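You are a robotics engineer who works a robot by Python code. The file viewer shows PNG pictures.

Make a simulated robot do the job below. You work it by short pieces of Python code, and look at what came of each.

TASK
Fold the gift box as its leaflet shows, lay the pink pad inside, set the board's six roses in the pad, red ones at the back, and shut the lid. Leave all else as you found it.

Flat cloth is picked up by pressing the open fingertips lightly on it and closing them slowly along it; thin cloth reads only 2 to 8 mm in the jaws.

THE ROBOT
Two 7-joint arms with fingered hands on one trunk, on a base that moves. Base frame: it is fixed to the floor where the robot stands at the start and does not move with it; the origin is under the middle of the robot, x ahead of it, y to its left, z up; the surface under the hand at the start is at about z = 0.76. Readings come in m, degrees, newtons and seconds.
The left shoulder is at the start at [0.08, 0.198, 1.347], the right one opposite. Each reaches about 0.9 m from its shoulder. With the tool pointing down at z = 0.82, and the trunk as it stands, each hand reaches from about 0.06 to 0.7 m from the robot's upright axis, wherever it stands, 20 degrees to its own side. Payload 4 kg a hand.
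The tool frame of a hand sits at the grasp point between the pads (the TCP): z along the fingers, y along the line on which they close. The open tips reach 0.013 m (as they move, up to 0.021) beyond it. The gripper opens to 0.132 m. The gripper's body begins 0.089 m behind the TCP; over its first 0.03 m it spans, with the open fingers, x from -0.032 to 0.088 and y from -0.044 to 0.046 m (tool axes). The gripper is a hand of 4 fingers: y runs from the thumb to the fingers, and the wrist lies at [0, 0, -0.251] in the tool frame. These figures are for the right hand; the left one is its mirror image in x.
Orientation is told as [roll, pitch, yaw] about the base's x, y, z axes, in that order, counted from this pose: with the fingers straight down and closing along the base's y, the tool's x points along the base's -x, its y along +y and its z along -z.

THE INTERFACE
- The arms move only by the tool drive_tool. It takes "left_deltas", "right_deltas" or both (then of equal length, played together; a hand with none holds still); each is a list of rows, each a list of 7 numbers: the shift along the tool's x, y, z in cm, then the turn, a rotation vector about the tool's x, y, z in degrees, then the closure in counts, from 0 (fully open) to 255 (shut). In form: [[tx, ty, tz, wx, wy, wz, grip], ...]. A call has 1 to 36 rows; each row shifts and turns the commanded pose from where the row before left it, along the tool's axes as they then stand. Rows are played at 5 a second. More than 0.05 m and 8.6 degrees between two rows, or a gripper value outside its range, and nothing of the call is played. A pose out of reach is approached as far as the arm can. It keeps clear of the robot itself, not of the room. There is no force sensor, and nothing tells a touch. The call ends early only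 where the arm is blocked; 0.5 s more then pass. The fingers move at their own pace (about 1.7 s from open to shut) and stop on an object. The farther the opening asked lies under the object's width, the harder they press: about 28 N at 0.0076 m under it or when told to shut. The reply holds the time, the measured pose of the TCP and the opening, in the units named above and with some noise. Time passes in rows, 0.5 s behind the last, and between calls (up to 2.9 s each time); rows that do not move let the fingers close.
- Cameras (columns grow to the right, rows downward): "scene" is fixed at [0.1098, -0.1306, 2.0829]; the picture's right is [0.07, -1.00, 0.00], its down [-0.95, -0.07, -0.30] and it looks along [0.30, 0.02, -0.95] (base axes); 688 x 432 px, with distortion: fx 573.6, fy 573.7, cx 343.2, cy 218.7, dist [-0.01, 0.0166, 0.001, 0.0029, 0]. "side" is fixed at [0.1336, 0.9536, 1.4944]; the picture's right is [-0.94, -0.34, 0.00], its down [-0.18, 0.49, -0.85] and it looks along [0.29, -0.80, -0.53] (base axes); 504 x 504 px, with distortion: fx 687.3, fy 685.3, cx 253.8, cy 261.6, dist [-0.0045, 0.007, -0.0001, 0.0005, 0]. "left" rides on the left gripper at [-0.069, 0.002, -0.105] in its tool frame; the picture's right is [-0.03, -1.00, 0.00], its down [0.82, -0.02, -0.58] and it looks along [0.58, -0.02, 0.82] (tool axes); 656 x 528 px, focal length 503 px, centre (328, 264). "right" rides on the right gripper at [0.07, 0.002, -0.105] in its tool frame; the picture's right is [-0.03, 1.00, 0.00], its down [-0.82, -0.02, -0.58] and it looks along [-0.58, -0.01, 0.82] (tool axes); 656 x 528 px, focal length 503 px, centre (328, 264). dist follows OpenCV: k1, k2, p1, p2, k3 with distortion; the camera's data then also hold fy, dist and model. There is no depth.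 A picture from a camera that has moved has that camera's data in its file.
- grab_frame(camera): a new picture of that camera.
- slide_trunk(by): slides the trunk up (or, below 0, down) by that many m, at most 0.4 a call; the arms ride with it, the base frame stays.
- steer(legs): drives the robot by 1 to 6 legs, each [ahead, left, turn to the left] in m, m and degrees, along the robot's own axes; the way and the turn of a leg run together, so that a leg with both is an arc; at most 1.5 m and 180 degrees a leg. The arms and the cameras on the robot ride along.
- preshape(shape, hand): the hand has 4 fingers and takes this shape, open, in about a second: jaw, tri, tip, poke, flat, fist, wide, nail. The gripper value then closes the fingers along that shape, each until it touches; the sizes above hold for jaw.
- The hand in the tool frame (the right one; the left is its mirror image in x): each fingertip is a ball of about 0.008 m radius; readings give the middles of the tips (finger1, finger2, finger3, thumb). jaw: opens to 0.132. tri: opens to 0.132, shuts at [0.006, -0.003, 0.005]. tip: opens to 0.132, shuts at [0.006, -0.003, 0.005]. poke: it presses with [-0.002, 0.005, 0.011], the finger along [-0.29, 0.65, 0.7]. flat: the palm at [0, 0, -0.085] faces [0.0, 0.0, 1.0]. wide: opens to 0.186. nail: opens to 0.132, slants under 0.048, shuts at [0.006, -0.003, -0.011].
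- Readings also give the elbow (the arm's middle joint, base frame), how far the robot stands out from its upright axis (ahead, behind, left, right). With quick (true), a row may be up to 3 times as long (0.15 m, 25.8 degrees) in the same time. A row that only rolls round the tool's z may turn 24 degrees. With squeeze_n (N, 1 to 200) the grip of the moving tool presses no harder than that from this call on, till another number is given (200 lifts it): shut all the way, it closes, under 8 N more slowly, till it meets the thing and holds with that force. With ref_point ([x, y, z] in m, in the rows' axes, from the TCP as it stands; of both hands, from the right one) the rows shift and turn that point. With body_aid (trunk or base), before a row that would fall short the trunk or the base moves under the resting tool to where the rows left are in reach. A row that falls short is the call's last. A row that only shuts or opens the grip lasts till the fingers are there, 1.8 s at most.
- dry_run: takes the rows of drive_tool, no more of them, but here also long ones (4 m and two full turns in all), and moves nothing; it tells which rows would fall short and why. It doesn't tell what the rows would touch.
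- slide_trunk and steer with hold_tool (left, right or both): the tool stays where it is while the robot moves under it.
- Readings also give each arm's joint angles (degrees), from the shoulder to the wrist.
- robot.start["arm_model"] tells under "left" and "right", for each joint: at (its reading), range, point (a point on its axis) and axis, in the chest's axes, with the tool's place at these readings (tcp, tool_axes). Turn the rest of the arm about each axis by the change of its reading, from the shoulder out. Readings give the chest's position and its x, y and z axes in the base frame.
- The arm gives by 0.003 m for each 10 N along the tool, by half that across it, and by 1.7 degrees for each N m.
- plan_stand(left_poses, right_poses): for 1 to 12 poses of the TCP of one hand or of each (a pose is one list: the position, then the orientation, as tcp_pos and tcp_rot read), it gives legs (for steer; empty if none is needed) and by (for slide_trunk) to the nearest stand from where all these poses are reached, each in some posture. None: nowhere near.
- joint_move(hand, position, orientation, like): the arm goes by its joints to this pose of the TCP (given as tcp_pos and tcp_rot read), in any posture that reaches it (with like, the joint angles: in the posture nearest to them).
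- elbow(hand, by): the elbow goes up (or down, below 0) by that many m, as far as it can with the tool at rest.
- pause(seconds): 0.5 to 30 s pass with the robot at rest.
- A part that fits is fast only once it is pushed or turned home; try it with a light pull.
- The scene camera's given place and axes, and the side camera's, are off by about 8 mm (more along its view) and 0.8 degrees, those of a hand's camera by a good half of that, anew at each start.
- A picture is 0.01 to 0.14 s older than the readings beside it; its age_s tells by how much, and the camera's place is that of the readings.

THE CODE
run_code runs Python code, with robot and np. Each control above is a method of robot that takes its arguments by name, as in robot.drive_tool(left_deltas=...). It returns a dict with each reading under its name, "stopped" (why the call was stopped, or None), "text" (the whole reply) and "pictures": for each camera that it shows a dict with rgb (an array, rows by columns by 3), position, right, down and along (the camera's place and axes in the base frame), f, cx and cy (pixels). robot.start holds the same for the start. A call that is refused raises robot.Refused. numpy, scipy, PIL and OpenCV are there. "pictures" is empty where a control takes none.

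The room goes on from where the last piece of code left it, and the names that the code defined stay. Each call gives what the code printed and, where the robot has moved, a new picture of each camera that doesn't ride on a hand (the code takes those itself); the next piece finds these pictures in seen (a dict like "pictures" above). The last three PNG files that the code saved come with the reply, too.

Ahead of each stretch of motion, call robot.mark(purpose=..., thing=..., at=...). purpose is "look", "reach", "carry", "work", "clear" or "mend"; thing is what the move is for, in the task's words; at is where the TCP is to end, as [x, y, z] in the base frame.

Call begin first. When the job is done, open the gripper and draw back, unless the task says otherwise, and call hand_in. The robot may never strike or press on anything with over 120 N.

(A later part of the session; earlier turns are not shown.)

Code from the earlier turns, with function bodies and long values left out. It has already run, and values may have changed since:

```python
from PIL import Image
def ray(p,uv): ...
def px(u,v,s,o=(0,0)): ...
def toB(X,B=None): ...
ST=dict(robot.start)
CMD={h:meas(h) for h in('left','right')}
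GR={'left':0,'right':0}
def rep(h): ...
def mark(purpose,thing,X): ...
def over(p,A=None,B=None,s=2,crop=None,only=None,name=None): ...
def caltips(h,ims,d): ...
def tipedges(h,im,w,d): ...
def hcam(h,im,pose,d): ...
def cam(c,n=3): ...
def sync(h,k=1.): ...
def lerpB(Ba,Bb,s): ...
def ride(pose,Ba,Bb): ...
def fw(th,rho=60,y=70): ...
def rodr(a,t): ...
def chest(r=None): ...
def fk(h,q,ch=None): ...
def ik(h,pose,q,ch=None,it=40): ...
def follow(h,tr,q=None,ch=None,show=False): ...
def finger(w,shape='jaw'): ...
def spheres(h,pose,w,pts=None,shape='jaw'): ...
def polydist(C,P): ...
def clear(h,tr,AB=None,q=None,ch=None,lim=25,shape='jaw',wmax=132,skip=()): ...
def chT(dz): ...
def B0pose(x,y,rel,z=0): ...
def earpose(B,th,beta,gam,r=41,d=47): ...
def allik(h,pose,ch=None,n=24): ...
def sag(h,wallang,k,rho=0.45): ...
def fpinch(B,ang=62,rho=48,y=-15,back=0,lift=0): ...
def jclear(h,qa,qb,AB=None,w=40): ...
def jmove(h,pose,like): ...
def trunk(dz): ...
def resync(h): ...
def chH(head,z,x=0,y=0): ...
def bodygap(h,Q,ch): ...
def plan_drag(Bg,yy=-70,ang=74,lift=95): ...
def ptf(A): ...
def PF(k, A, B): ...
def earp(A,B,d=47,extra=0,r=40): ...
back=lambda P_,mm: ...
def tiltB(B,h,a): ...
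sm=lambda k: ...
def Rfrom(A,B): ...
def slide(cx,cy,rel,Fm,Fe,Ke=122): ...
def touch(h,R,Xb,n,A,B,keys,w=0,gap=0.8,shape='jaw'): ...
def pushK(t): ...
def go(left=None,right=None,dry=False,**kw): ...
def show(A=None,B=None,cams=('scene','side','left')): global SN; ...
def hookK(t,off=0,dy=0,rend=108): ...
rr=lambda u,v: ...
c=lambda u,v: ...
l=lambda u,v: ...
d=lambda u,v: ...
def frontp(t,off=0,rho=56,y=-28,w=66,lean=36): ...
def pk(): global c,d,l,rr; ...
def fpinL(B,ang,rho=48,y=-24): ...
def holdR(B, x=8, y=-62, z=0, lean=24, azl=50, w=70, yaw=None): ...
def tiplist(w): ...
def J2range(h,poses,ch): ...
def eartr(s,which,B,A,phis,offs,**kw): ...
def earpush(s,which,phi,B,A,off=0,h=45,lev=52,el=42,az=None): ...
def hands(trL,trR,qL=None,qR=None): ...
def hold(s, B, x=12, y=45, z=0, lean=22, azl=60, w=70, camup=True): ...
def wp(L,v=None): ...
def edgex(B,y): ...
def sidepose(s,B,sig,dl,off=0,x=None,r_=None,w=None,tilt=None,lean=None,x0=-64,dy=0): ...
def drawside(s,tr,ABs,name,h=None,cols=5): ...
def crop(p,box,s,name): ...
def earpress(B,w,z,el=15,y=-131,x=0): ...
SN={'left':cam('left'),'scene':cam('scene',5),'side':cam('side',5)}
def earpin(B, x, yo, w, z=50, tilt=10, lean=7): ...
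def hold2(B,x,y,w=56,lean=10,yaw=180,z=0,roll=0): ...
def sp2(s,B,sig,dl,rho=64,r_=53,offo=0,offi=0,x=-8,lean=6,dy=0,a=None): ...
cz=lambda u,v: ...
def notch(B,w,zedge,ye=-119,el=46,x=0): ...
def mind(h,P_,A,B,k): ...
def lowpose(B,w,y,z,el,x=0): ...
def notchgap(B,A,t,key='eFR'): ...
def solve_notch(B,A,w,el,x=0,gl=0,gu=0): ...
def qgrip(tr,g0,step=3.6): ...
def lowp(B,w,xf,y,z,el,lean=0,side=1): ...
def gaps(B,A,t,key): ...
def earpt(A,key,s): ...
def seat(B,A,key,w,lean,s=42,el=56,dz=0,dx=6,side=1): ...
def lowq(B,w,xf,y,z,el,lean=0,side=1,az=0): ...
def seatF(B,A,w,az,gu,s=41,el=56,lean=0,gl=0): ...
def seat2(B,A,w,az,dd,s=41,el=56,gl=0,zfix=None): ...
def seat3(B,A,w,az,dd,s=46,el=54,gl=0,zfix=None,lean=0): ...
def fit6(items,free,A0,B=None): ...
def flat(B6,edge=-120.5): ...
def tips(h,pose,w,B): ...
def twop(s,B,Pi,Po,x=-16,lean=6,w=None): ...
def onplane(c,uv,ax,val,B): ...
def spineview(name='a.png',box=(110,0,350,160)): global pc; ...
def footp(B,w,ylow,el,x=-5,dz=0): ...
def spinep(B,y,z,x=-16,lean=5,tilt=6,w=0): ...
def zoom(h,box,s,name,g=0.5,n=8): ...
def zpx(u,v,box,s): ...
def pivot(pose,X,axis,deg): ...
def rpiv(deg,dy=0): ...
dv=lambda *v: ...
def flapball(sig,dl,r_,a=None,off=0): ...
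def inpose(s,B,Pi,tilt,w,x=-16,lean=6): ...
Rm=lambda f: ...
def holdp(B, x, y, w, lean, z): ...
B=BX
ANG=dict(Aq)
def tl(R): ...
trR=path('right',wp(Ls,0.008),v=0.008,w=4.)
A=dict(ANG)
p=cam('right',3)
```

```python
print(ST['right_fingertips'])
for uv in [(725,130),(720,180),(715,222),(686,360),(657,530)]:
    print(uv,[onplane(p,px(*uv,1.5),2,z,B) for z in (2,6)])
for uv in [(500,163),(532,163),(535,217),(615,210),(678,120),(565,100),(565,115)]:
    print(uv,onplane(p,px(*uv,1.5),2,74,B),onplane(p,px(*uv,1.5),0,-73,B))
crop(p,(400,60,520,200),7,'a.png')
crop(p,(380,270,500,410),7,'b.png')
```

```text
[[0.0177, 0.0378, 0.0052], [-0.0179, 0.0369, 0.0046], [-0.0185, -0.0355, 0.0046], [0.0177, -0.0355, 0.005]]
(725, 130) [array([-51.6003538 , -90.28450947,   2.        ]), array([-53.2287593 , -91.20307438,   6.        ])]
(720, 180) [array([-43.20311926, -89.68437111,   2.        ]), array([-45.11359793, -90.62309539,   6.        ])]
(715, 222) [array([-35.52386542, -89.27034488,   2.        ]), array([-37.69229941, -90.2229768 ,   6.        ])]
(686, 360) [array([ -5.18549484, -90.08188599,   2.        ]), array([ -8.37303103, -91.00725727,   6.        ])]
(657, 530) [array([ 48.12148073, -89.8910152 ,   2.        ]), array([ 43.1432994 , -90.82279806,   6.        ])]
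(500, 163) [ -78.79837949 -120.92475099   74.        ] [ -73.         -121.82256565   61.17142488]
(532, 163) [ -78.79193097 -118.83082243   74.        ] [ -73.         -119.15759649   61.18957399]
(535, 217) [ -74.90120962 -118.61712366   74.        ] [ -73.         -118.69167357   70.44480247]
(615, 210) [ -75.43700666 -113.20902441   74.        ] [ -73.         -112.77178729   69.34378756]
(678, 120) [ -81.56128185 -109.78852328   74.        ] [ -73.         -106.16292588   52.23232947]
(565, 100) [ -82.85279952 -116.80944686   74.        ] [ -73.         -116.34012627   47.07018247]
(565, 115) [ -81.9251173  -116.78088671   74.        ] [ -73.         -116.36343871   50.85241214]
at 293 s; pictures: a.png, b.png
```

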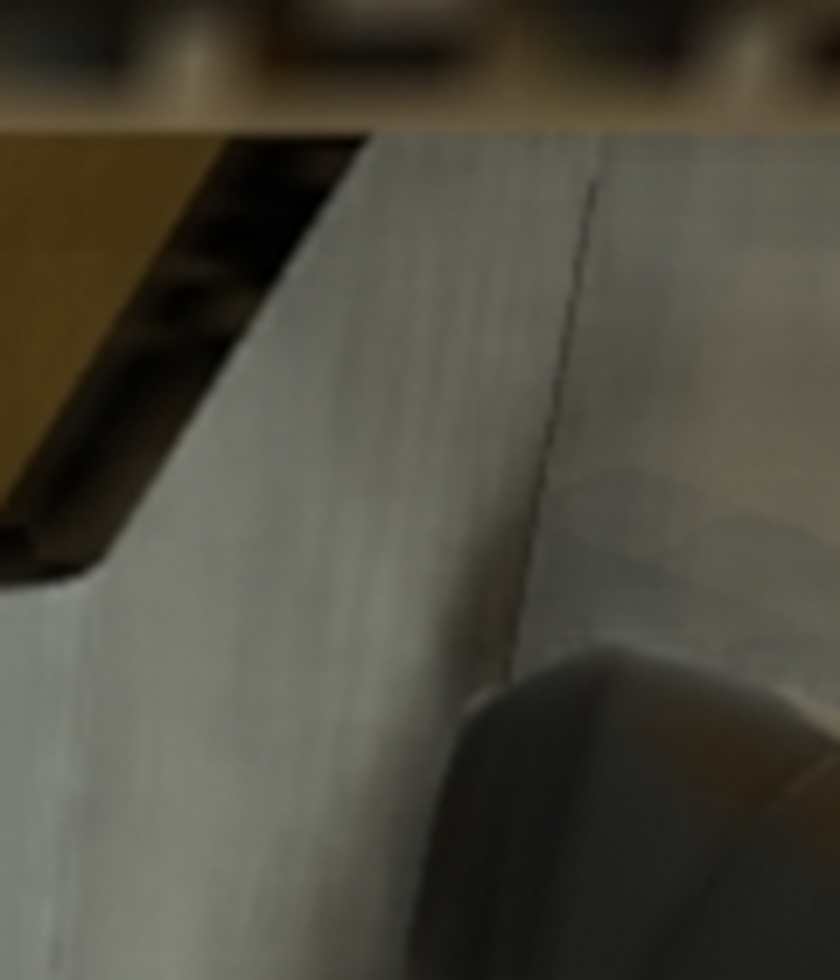

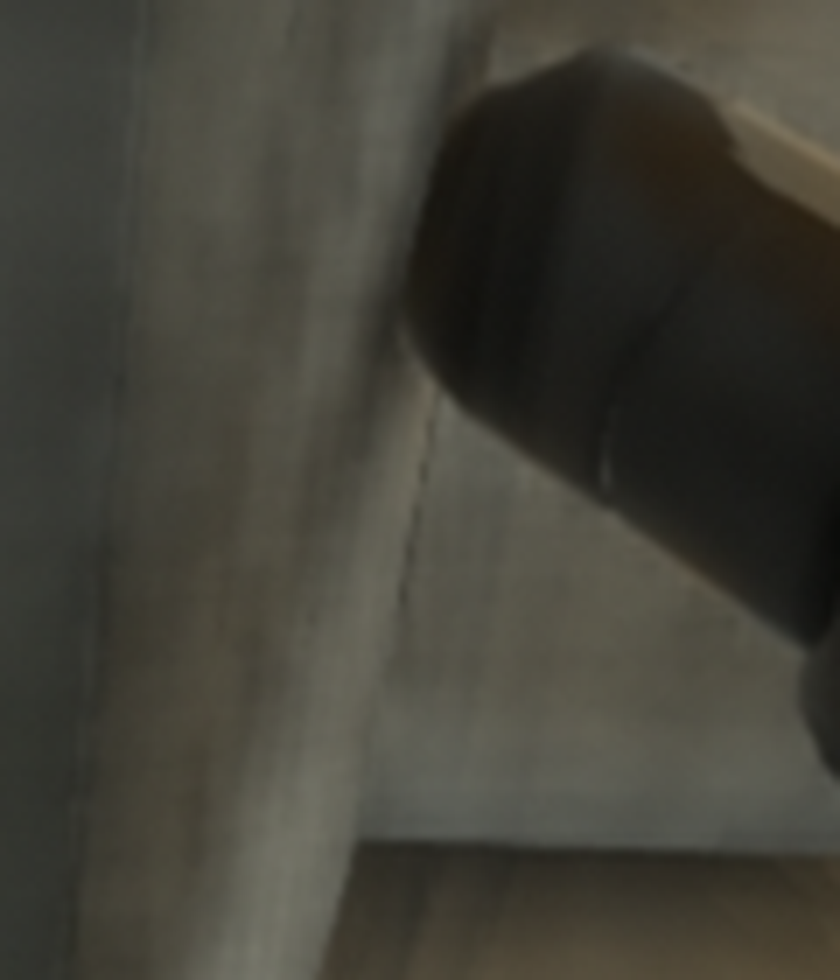

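```python
def rpos(y,z,ti=-5): return inpose(-1,B,(y,z),ti,54)
cl=CMD['left']; trL=[(cl[0]+dv(0,0,-2),cl[1],GR['left'])]
tr=[rpos(98,17.5,-4.5),rpos(101.5,18.5),rpos(105,19)]
go(left=trL,right=tr)
print(ST['right_fingertips'])
p=cam('right',3)
crop(p,(0,0,656,528),1.5,'a.png')
crop(p,(340,60,500,260),5,'b.png')
crop(cam('side',3),(190,250,340,380),6,'c.png')
```

```text
left tcp(box) [24.4 47.4 15.6] err [ 0.5 -0.3  8.9] [-0.2 -0.2  0.1] open 0.0554 q [11.3, -2.4, 53.0, 45.0, 39.4, -117.3, -54.0]
right tcp(box) [ -17.  -133.3   32. ] err [-0.3  6.   3.1] [ 0.6 -0.1 -0.2] open 0.0579 q [-38.7, 14.0, 40.0, 41.6, 30.3, -113.3, -21.0]
[[0.0179, 0.0419, 0.0058], [-0.018, 0.0407, 0.0064], [-0.0185, -0.0355, 0.0046], [0.0177, -0.0355, 0.005]]
at 294 s; pictures: scene, side, a.png, b.png, c.png
```

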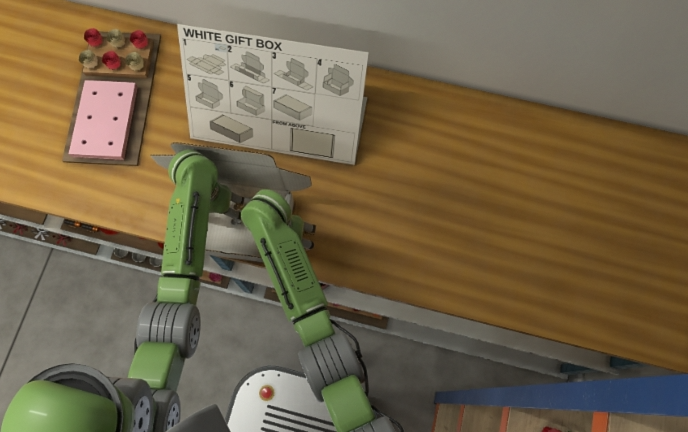

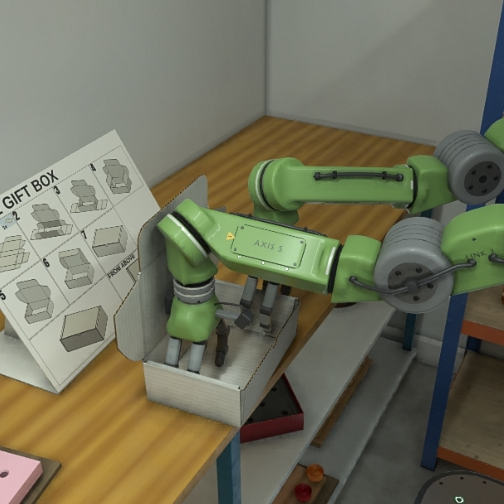

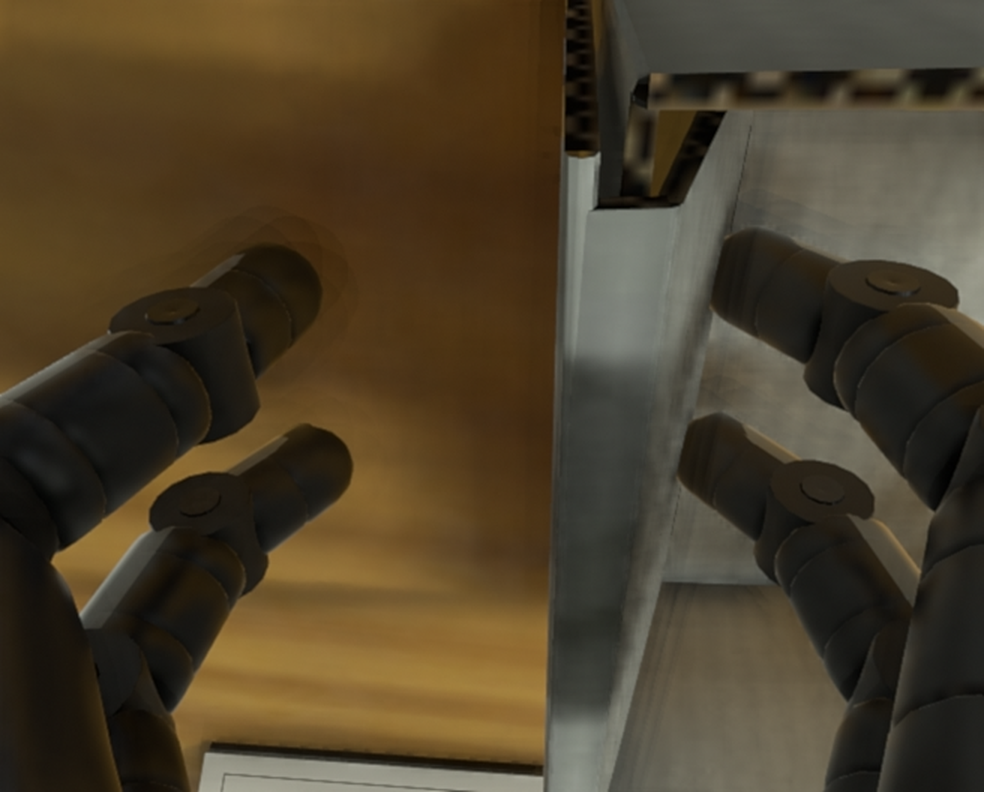

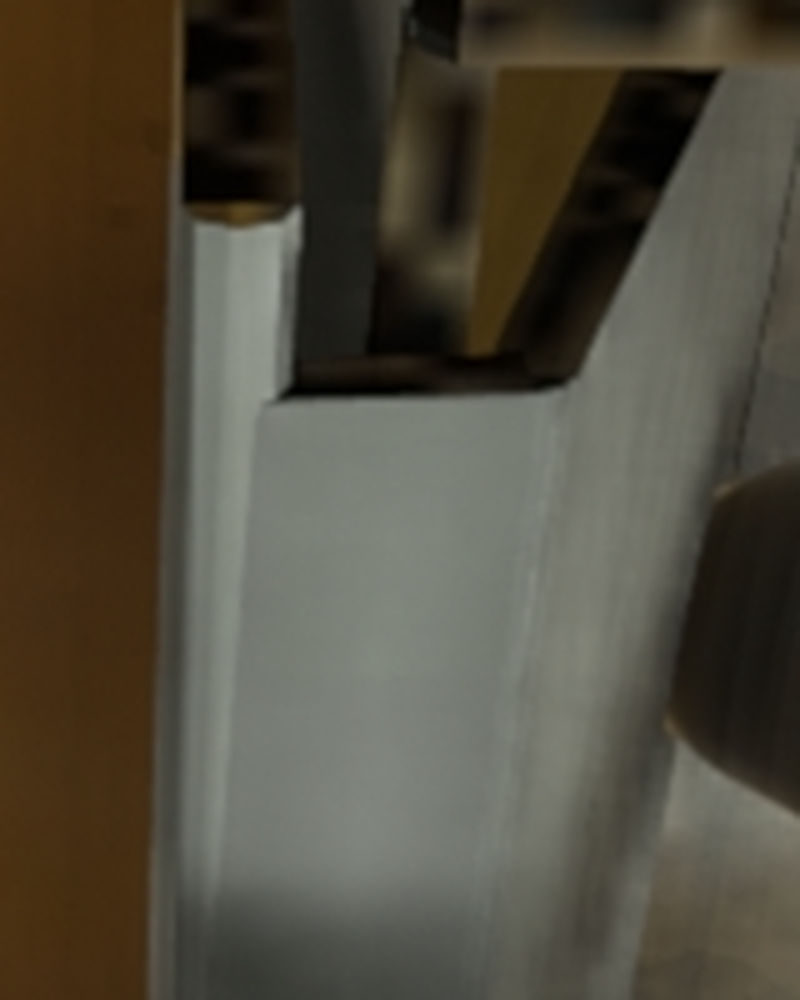

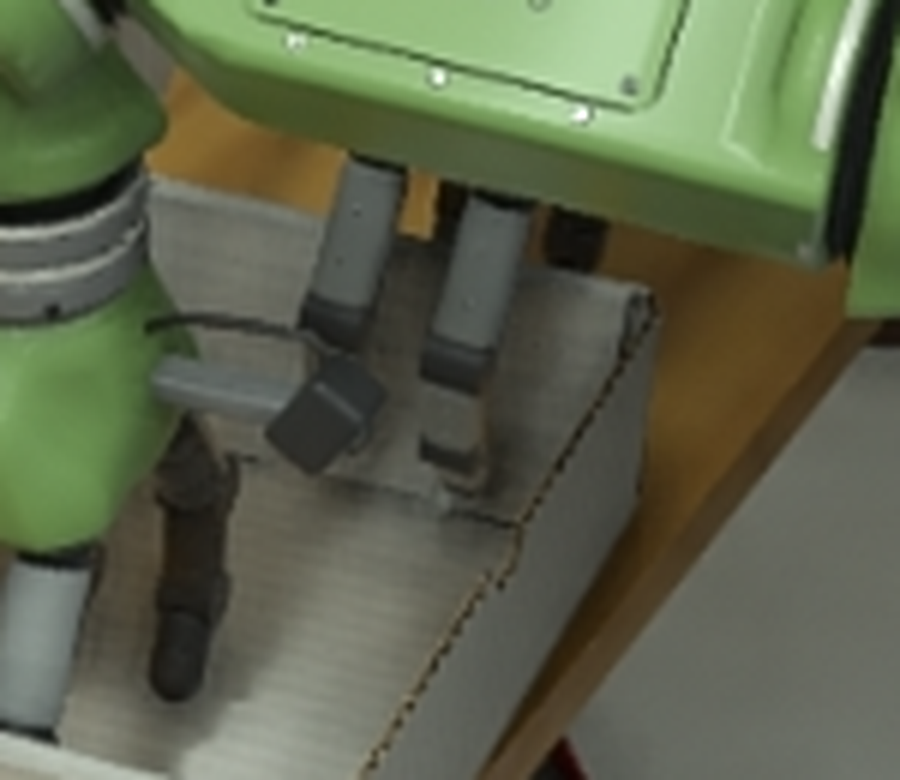

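```python
for uv in [(752,115),(742,180),(736,222),(708,345),(672,530)]:
    print(uv,[onplane(p,px(*uv,1.5),2,z,B).round(1) for z in (0,3)])
q5=lambda u,v:px(u,v,5,(340,60))
for uv in [(185,222),(297,210),(275,402),(570,385),(720,72),(460,60),(375,350),(470,350)]:
    print(uv,onplane(p,q5(*uv),2,73,B).round(1),onplane(p,q5(*uv),0,-73.5,B).round(1),onplane(p,q5(*uv),0,-78,B).round(1))
print('back corner',onplane(p,px(663,583,1.5),2,0,B))
pl=cam('left',3); A=dict(ANG); A.update(sR=90,aR=95,bR=68)
over(pl,A,B,s=1.5,name='a.png')
ps=cam('side',5); crop(ps,(225,305,295,355),14,'b.png'); over(ps,A,B,s=14,crop=(225,305,295,355),name='c.png')
```

```text
(752, 115) [array([-52.2, -91.5,   0. ]), array([-53.3, -92.3,   3. ])]
(742, 180) [array([-40.8, -91. ,   0. ]), array([-42.2, -91.8,   3. ])]
(736, 222) [array([-32.7, -90.6,   0. ]), array([-34.3, -91.4,   3. ])]
(708, 345) [array([ -4.8, -91.3,   0. ]), array([ -7.1, -92.1,   3. ])]
(672, 530) [array([ 55.1, -91.2,  -0. ]), array([ 51.4, -91.9,   3. ])]
(185, 222) [ -77.1 -123.1   73. ] [ -73.5 -122.9   64.7] [ -78.  -123.1   75. ]
(297, 210) [ -77.4 -120.6   73. ] [ -73.5 -120.1   64. ] [ -78.  -120.7   74.4]
(275, 402) [ -72.8 -120.9   73. ] [ -73.5 -120.9   74.3] [ -78.  -121.4   82.9]
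(570, 385) [ -73.3 -114.3   73. ] [ -73.5 -114.3   73.4] [ -78.  -115.9   82.2]
(720, 72) [ -80.4 -112.1   73. ] [ -73.5 -108.1   54.8] [ -78.  -110.7   66.7]
(460, 60) [ -80.6 -117.5   73. ] [ -73.5 -115.1   53.8] [ -78.  -116.6   65.9]
(375, 350) [ -74.1 -118.7   73. ] [ -73.5 -118.6   71.7] [ -78.  -119.5   80.8]
(470, 350) [ -74.1 -116.6   73. ] [ -73.5 -116.4   71.7] [ -78.  -117.7   80.8]
back corner [ 78.22909261 -90.75542854   0.        ]
at 294 s; pictures: a.png, b.png, c.png
```

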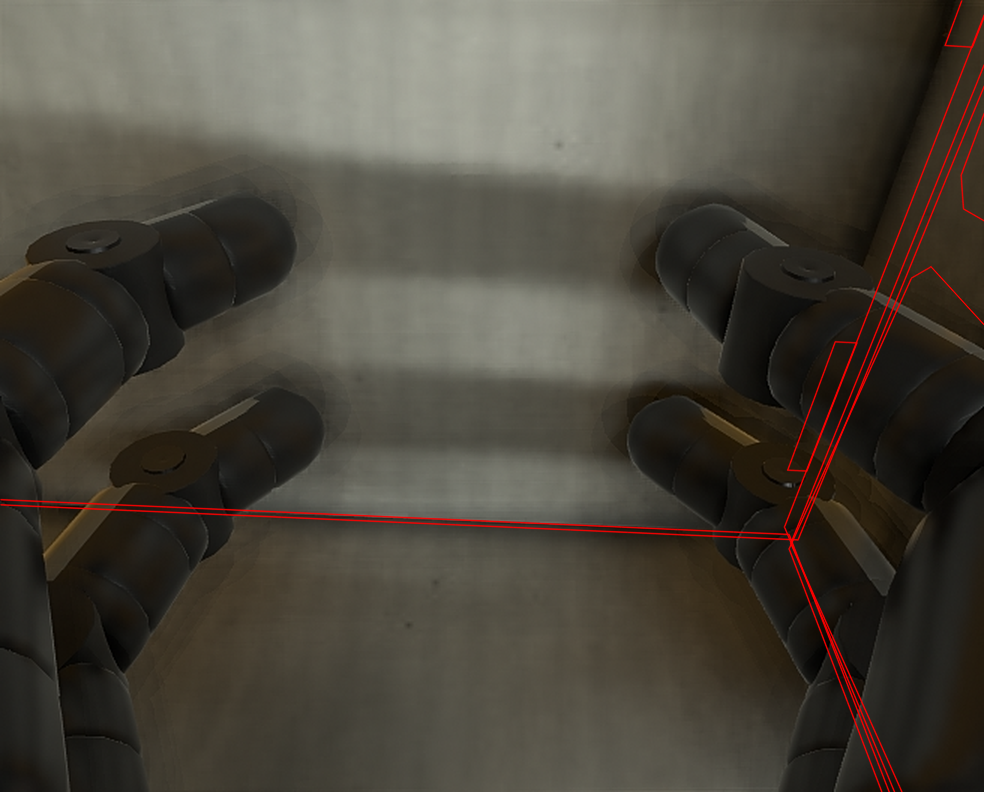

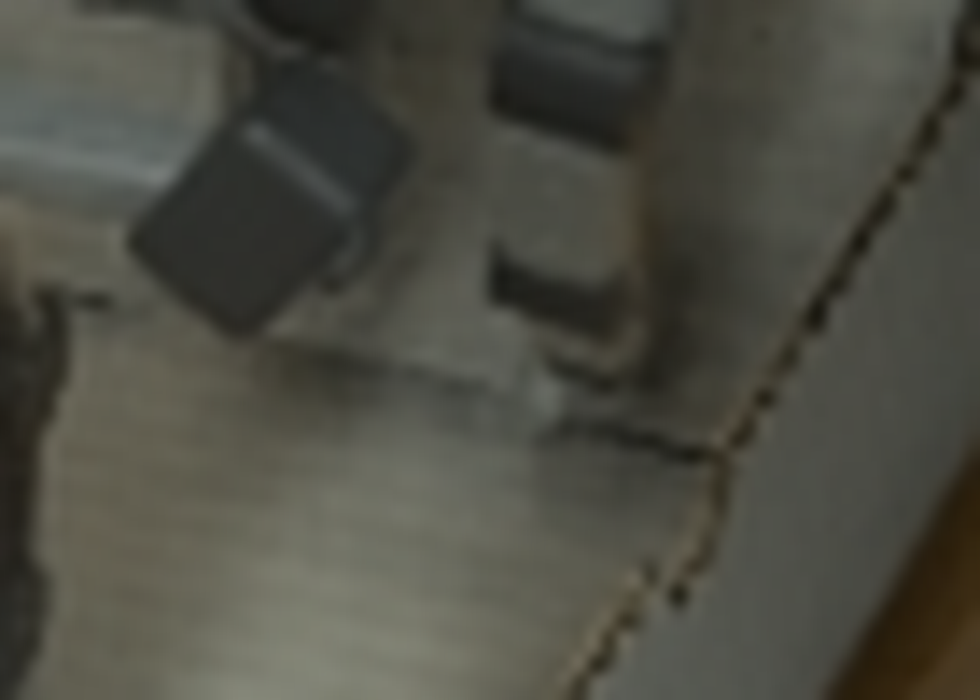

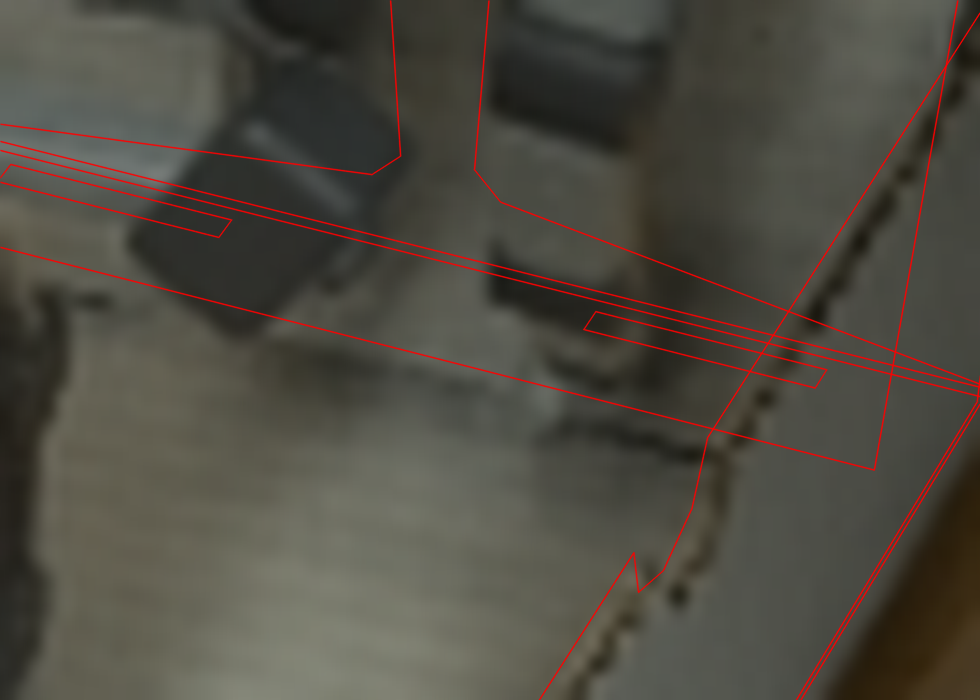

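```python
ps0=ps; p0=p
tr=[rpos(106,22),rpos(107,25)]
go(right=tr)
print(ST['right_fingertips']); rep('left')
p=cam('right',3)
crop(p,(0,0,656,528),1.5,'a.png')
ps=cam('side',5)
im=np.concatenate([np.array(Image.fromarray(x['rgb'][285:375,225:305]).resize((560,630),Image.LANCZOS)) for x in (ps0,ps)],1); Image.fromarray(im).save('b.png')
```

```text
right tcp(box) [ -17.9 -138.3   33.3] err [-1.2  2.9 -1.6] [ 0.  -0.  -0.3] open 0.0514 q [-38.5, 13.4, 40.8, 41.7, 30.6, -114.5, -20.6]
[[0.0178, 0.0311, 0.0047], [-0.0182, 0.032, 0.0055], [-0.0185, -0.0355, 0.0046], [0.0177, -0.0355, 0.005]]
left tcp(box) [25.2 47.4 16.3] err [ 1.3 -0.3  9.6] [-0.1 -0.3  0. ] open 0.0562 q [11.4, -2.6, 53.2, 45.1, 39.5, -117.3, -53.8]
at 295 s; pictures: scene, side, a.png, b.png
```

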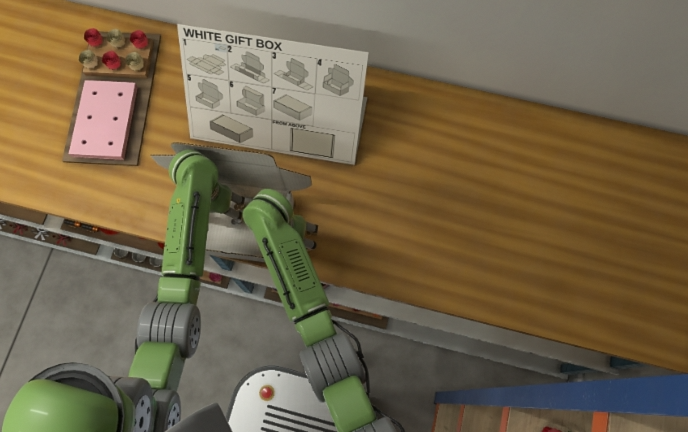

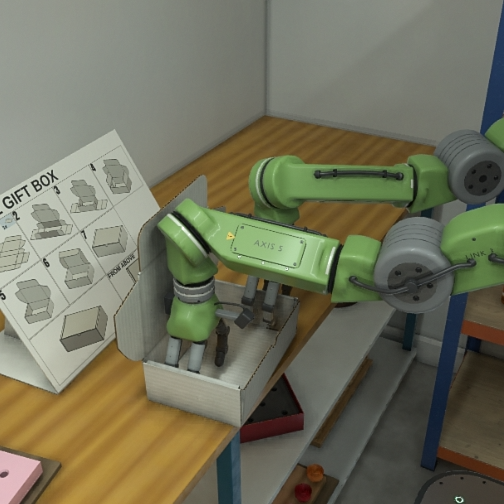

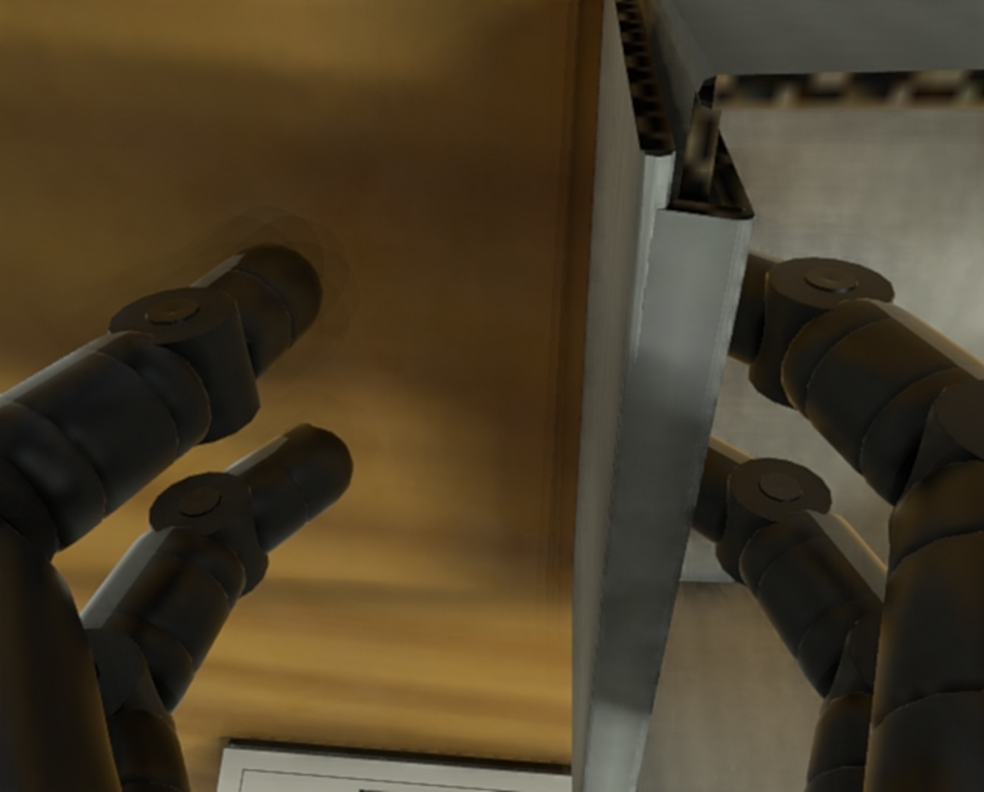

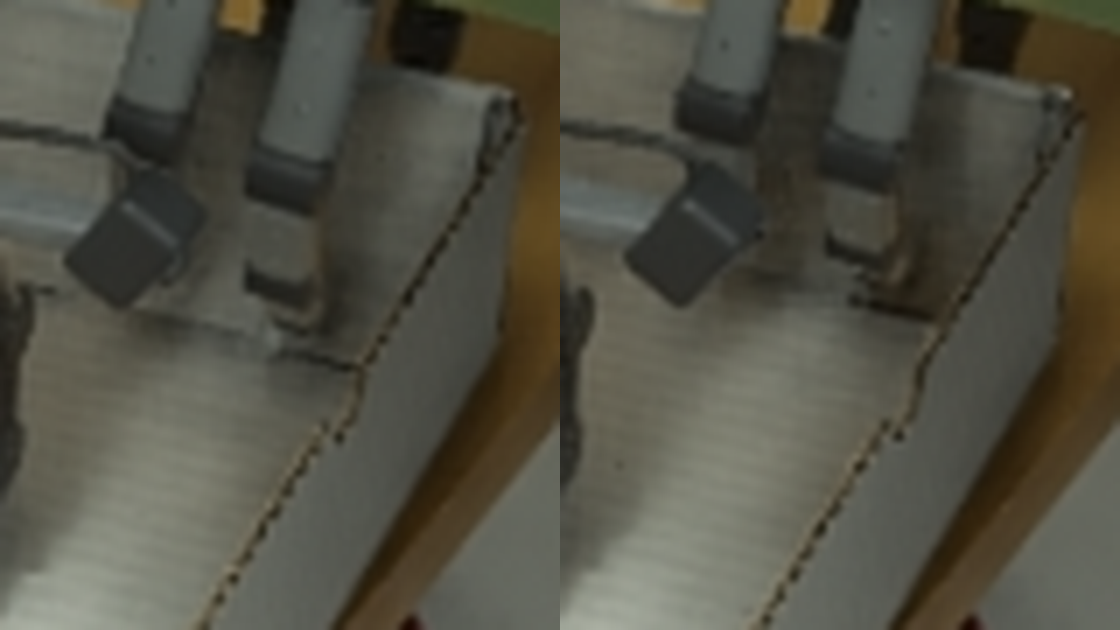

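```python
ps0=ps; p0=p
tr=[rpos(107.8,22),rpos(108.5,19),rpos(108.5,17)]
go(right=tr)
print(ST['right_fingertips']); rep('left')
p=cam('right',3)
crop(p,(0,0,656,528),1.5,'a.png')
ps=cam('side',5)
def sbs(L,box,s,name): 
    im=np.concatenate([np.array(Image.fromarray(x['rgb'][box[1]:box[3],box[0]:box[2]]).resize(((box[2]-box[0])*s,(box[3]-box[1])*s),Image.LANCZOS)) for x in L],1); Image.fromarray(im).save(name)
sbs((ps0,ps),(225,285,305,375),7,'b.png')
```

```text
right tcp(box) [ -17.9 -138.7   29.8] err [-1.2  4.   2.9] [ 0.3 -0.1 -0.3] open 0.0522 q [-38.2, 13.4, 40.4, 41.9, 30.2, -113.5, -21.3]
[[0.0177, 0.0324, 0.0043], [-0.018, 0.0324, 0.0042], [-0.0185, -0.0355, 0.0046], [0.0177, -0.0355, 0.005]]
left tcp(box) [25.2 47.7 16.4] err [1.3 0.  9.7] [ 0.  -0.3  0. ] open 0.057 q [11.3, -2.4, 53.0, 45.0, 39.3, -117.2, -53.9]
at 297 s; pictures: scene, side, a.png, b.png
```

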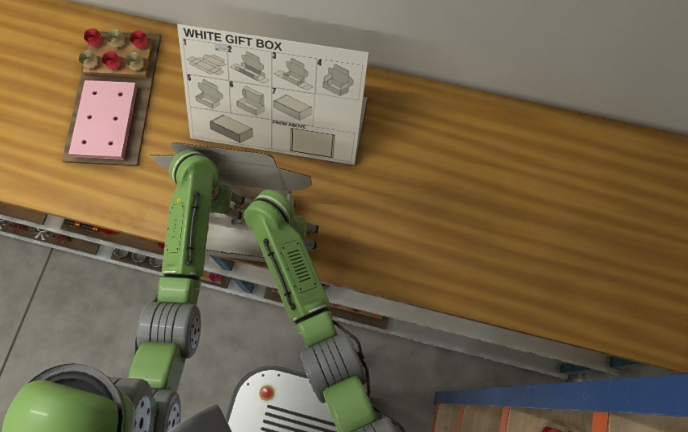

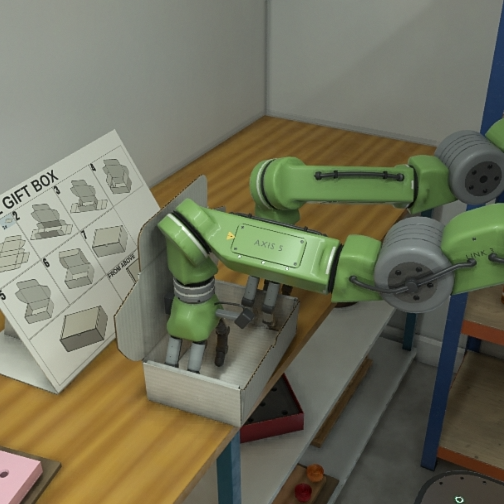

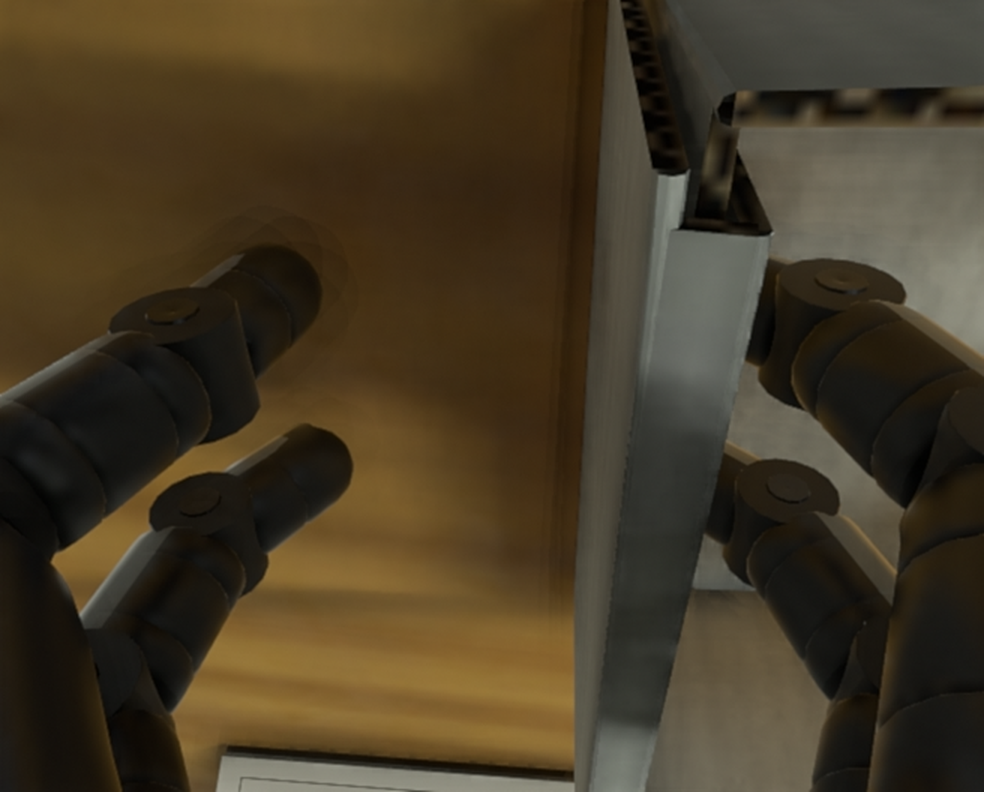

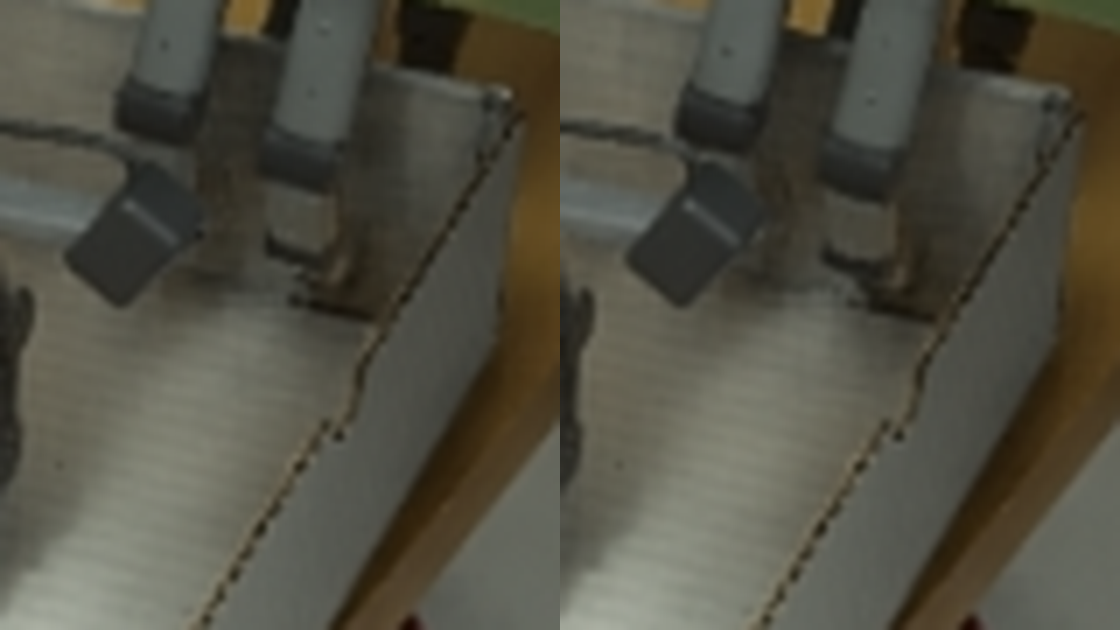

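```python
crop(p,(400,40,540,200),6,'a.png')
ps=cam('side',12); crop(ps,(245,305,295,345),20,'b.png')
for uv in [(652,172),(688,173),(680,230),(770,236),(737,127),(705,200),(728,200)]:
    print(uv,onplane(p,px(*uv,1.5),2,73,B).round(1),onplane(p,px(*uv,1.5),0,-73.5,B).round(1),onplane(p,px(*uv,1.5),0,-78,B).round(1))
for uv in [(608,20),(590,280),(577,560)]: print(uv,onplane(p,px(*uv,1.5),2,-1.7,B).round(1))
```

```text
(652, 172) [ -77.9 -122.2   73. ] [ -73.5 -120.9   63.5] [ -78.  -122.2   73.2]
(688, 173) [ -77.8 -119.7   73. ] [ -73.5 -118.    63.6] [ -78.  -119.7   73.4]
(680, 230) [ -73.4 -119.7   73. ] [ -73.5 -119.7   73.2] [ -78.  -121.2   81.4]
(770, 236) [ -73.  -113.1   73. ] [ -73.5 -113.4   74. ] [ -78.  -115.9   82. ]
(737, 127) [ -81.1 -116.9   73. ] [ -73.5 -112.4   53.9] [ -78.  -115.1   65.2]
(705, 200) [ -75.8 -118.2   73. ] [ -73.5 -117.2   68.4] [ -78.  -119.1   77.4]
(728, 200) [ -75.8 -116.6   73. ] [ -73.5 -115.5   68.4] [ -78.  -117.6   77.4]
(608, 20) [ -68.  -121.6   -1.7]
(590, 280) [ -21.4 -121.8   -1.7]
(577, 560) [  67.5 -120.6   -1.7]
at 297 s; pictures: a.png, b.png
```

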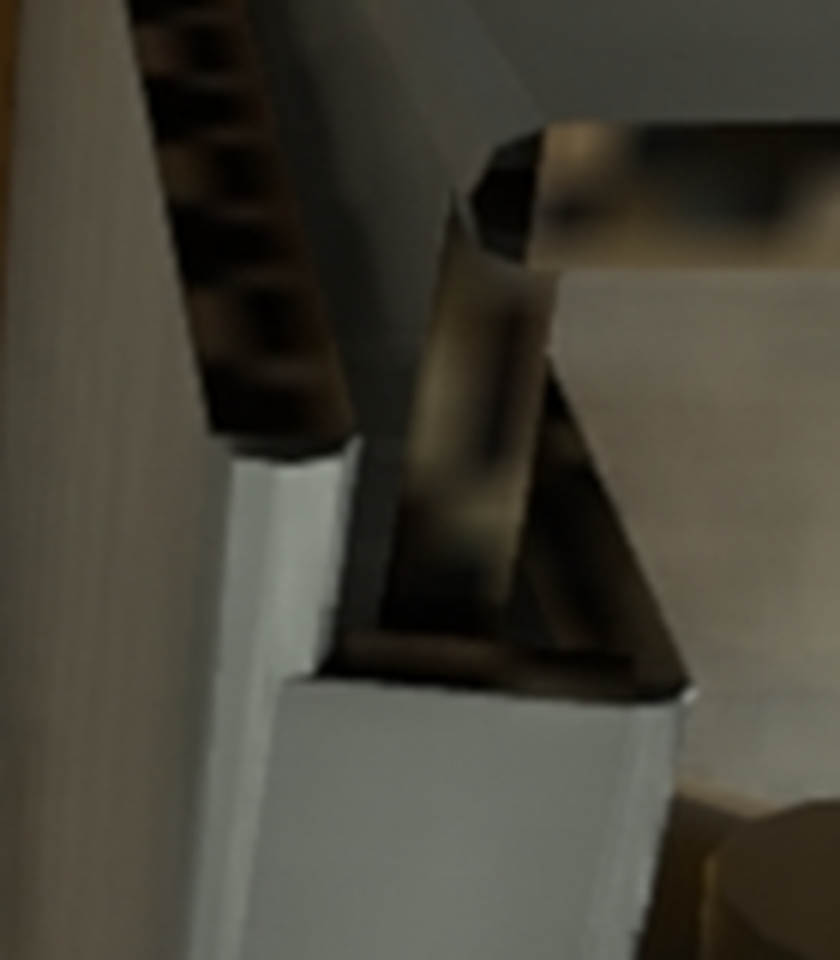

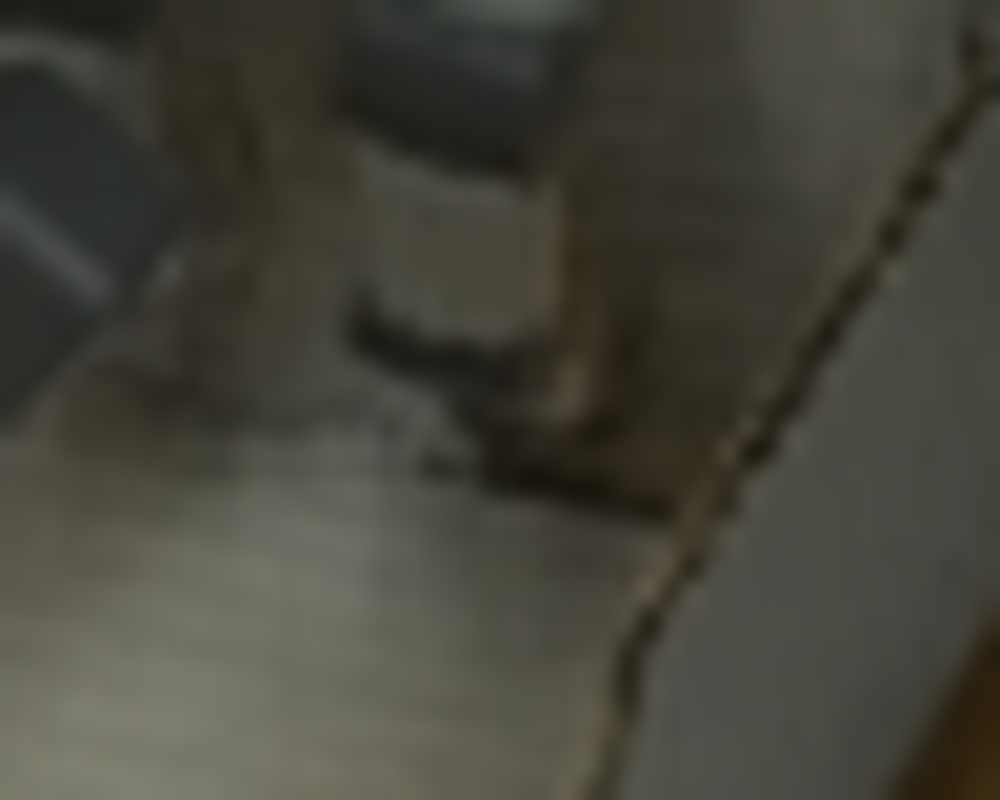

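```python
ps0=ps; p0=p
tr=[rpos(106,16.5),rpos(104,16),rpos(102.5,15.5)]
go(right=tr)
print(ST['right_fingertips']); rep('left')
p=cam('right',3)
crop(p,(0,0,656,528),1.5,'a.png')
ps=cam('side',12); sbs((ps0,ps),(245,305,295,345),12,'b.png')
sbs((p0,p),(400,40,540,200),4,'c.png')
```

```text
right tcp(box) [ -17.3 -136.7   26. ] err [-0.6  0.1  0.6] [ 0.   0.1 -0.2] open 0.0521 q [-38.6, 14.3, 39.4, 41.0, 29.6, -112.9, -21.2]
[[0.0179, 0.0322, 0.0042], [-0.0179, 0.0342, 0.0058], [-0.0185, -0.0355, 0.0046], [0.0177, -0.0355, 0.005]]
left tcp(box) [25.3 47.5 16.3] err [ 1.4 -0.2  9.6] [ 0.  -0.3  0. ] open 0.0561 q [11.4, -2.5, 53.0, 45.1, 39.3, -117.1, -54.0]
at 298 s; pictures: scene, side, a.png, b.png, c.png
```

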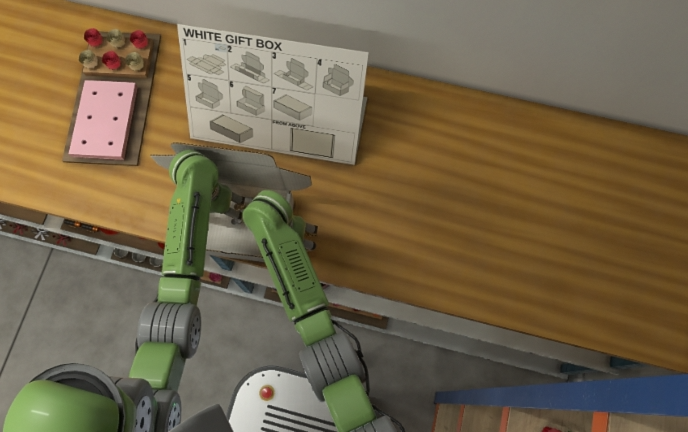

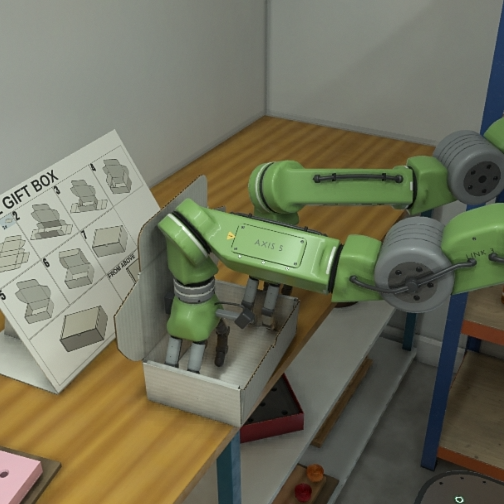

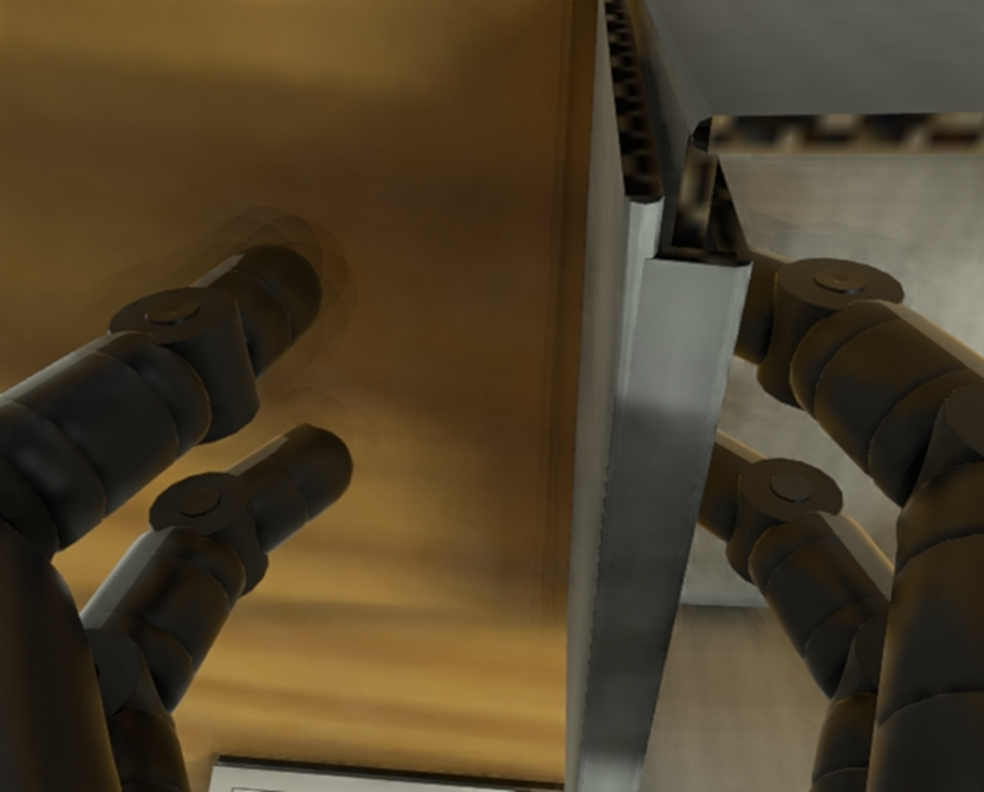

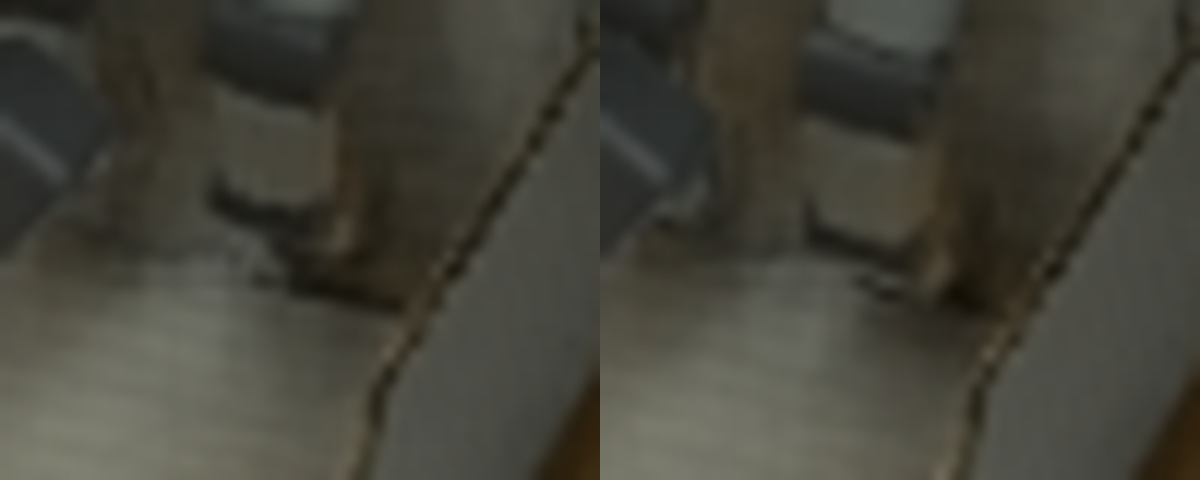

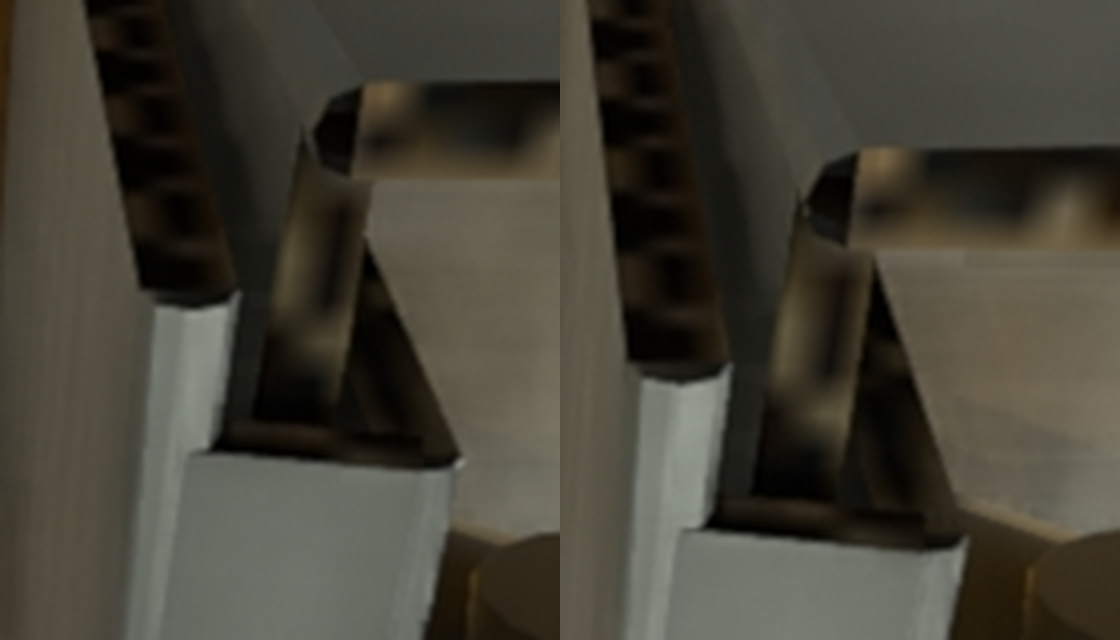

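```python
def flapedge(p,rows,guess,show=False):
    # right border of the dark cut edge against the bright floor
    im=p['rgb'].astype(float).mean(2); out=[]
    for v in rows:
        u0=int(np.interp(v,[rows[0],rows[-1]],guess)); seg=im[v,u0-6:u0+7]; g=np.diff(seg); j=g.argmax(); w_=np.clip(g[max(0,j-2):j+3],0,None); u=u0-6+0.5+(np.arange(max(0,j-2),max(0,j-2)+len(w_))*w_).sum()/w_.sum()
        o=toB(p['position'],B)*1000; d_=B[1].T@ray(p,(u,v))
        # plane x=-73.5+0.042*(73-z)
        t=(-73.5+0.042*(73-o[2])-o[0])/(d_[0]+0.042*d_[2]); out.append(o+t*d_)
    out=np.array(out); k=np.polyfit(out[:,2],out[:,1],1); print('z',out[[0,-1],2].round(0),'slant',round(np.degrees(np.arctan(-k[0])),1),'y top',round(np.polyval(k,73),1),'y foot',round(np.polyval(k,0),1),'res',np.abs(np.polyval(k,out[:,2])-out[:,1]).max().round(2)); return out
flapedge(p0,list(range(104,150,3)),(493,512)); flapedge(p,list(range(108,160,3)),(480,497));
for uv in [(596,20),(580,280),(567,600)]: print(uv,onplane(p,px(*uv,1.5),2,-1.7,B).round(1))
```

```text
z [59. 72.] slant 0.6 y top -113.0 y foot -112.3 res 0.03
z [58. 72.] slant 1.4 y top -113.4 y foot -111.6 res 0.03
(596, 20) [ -68.5 -121.7   -1.7]
(580, 280) [ -23.3 -122.    -1.7]
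(567, 600) [  80.8 -120.9   -1.7]
at 298 s; pictures: none, as the robot has not moved
```

```python
print(SN.keys())
sbs((SN['side'],ps0,ps),(250,310,290,340),12,'a.png')
sbs((SN['side'],ps),(205,270,305,390),6,'b.png')
```

```text
dict_keys(['scene', 'side', 'right'])
at 298 s; pictures: a.png, b.png
```

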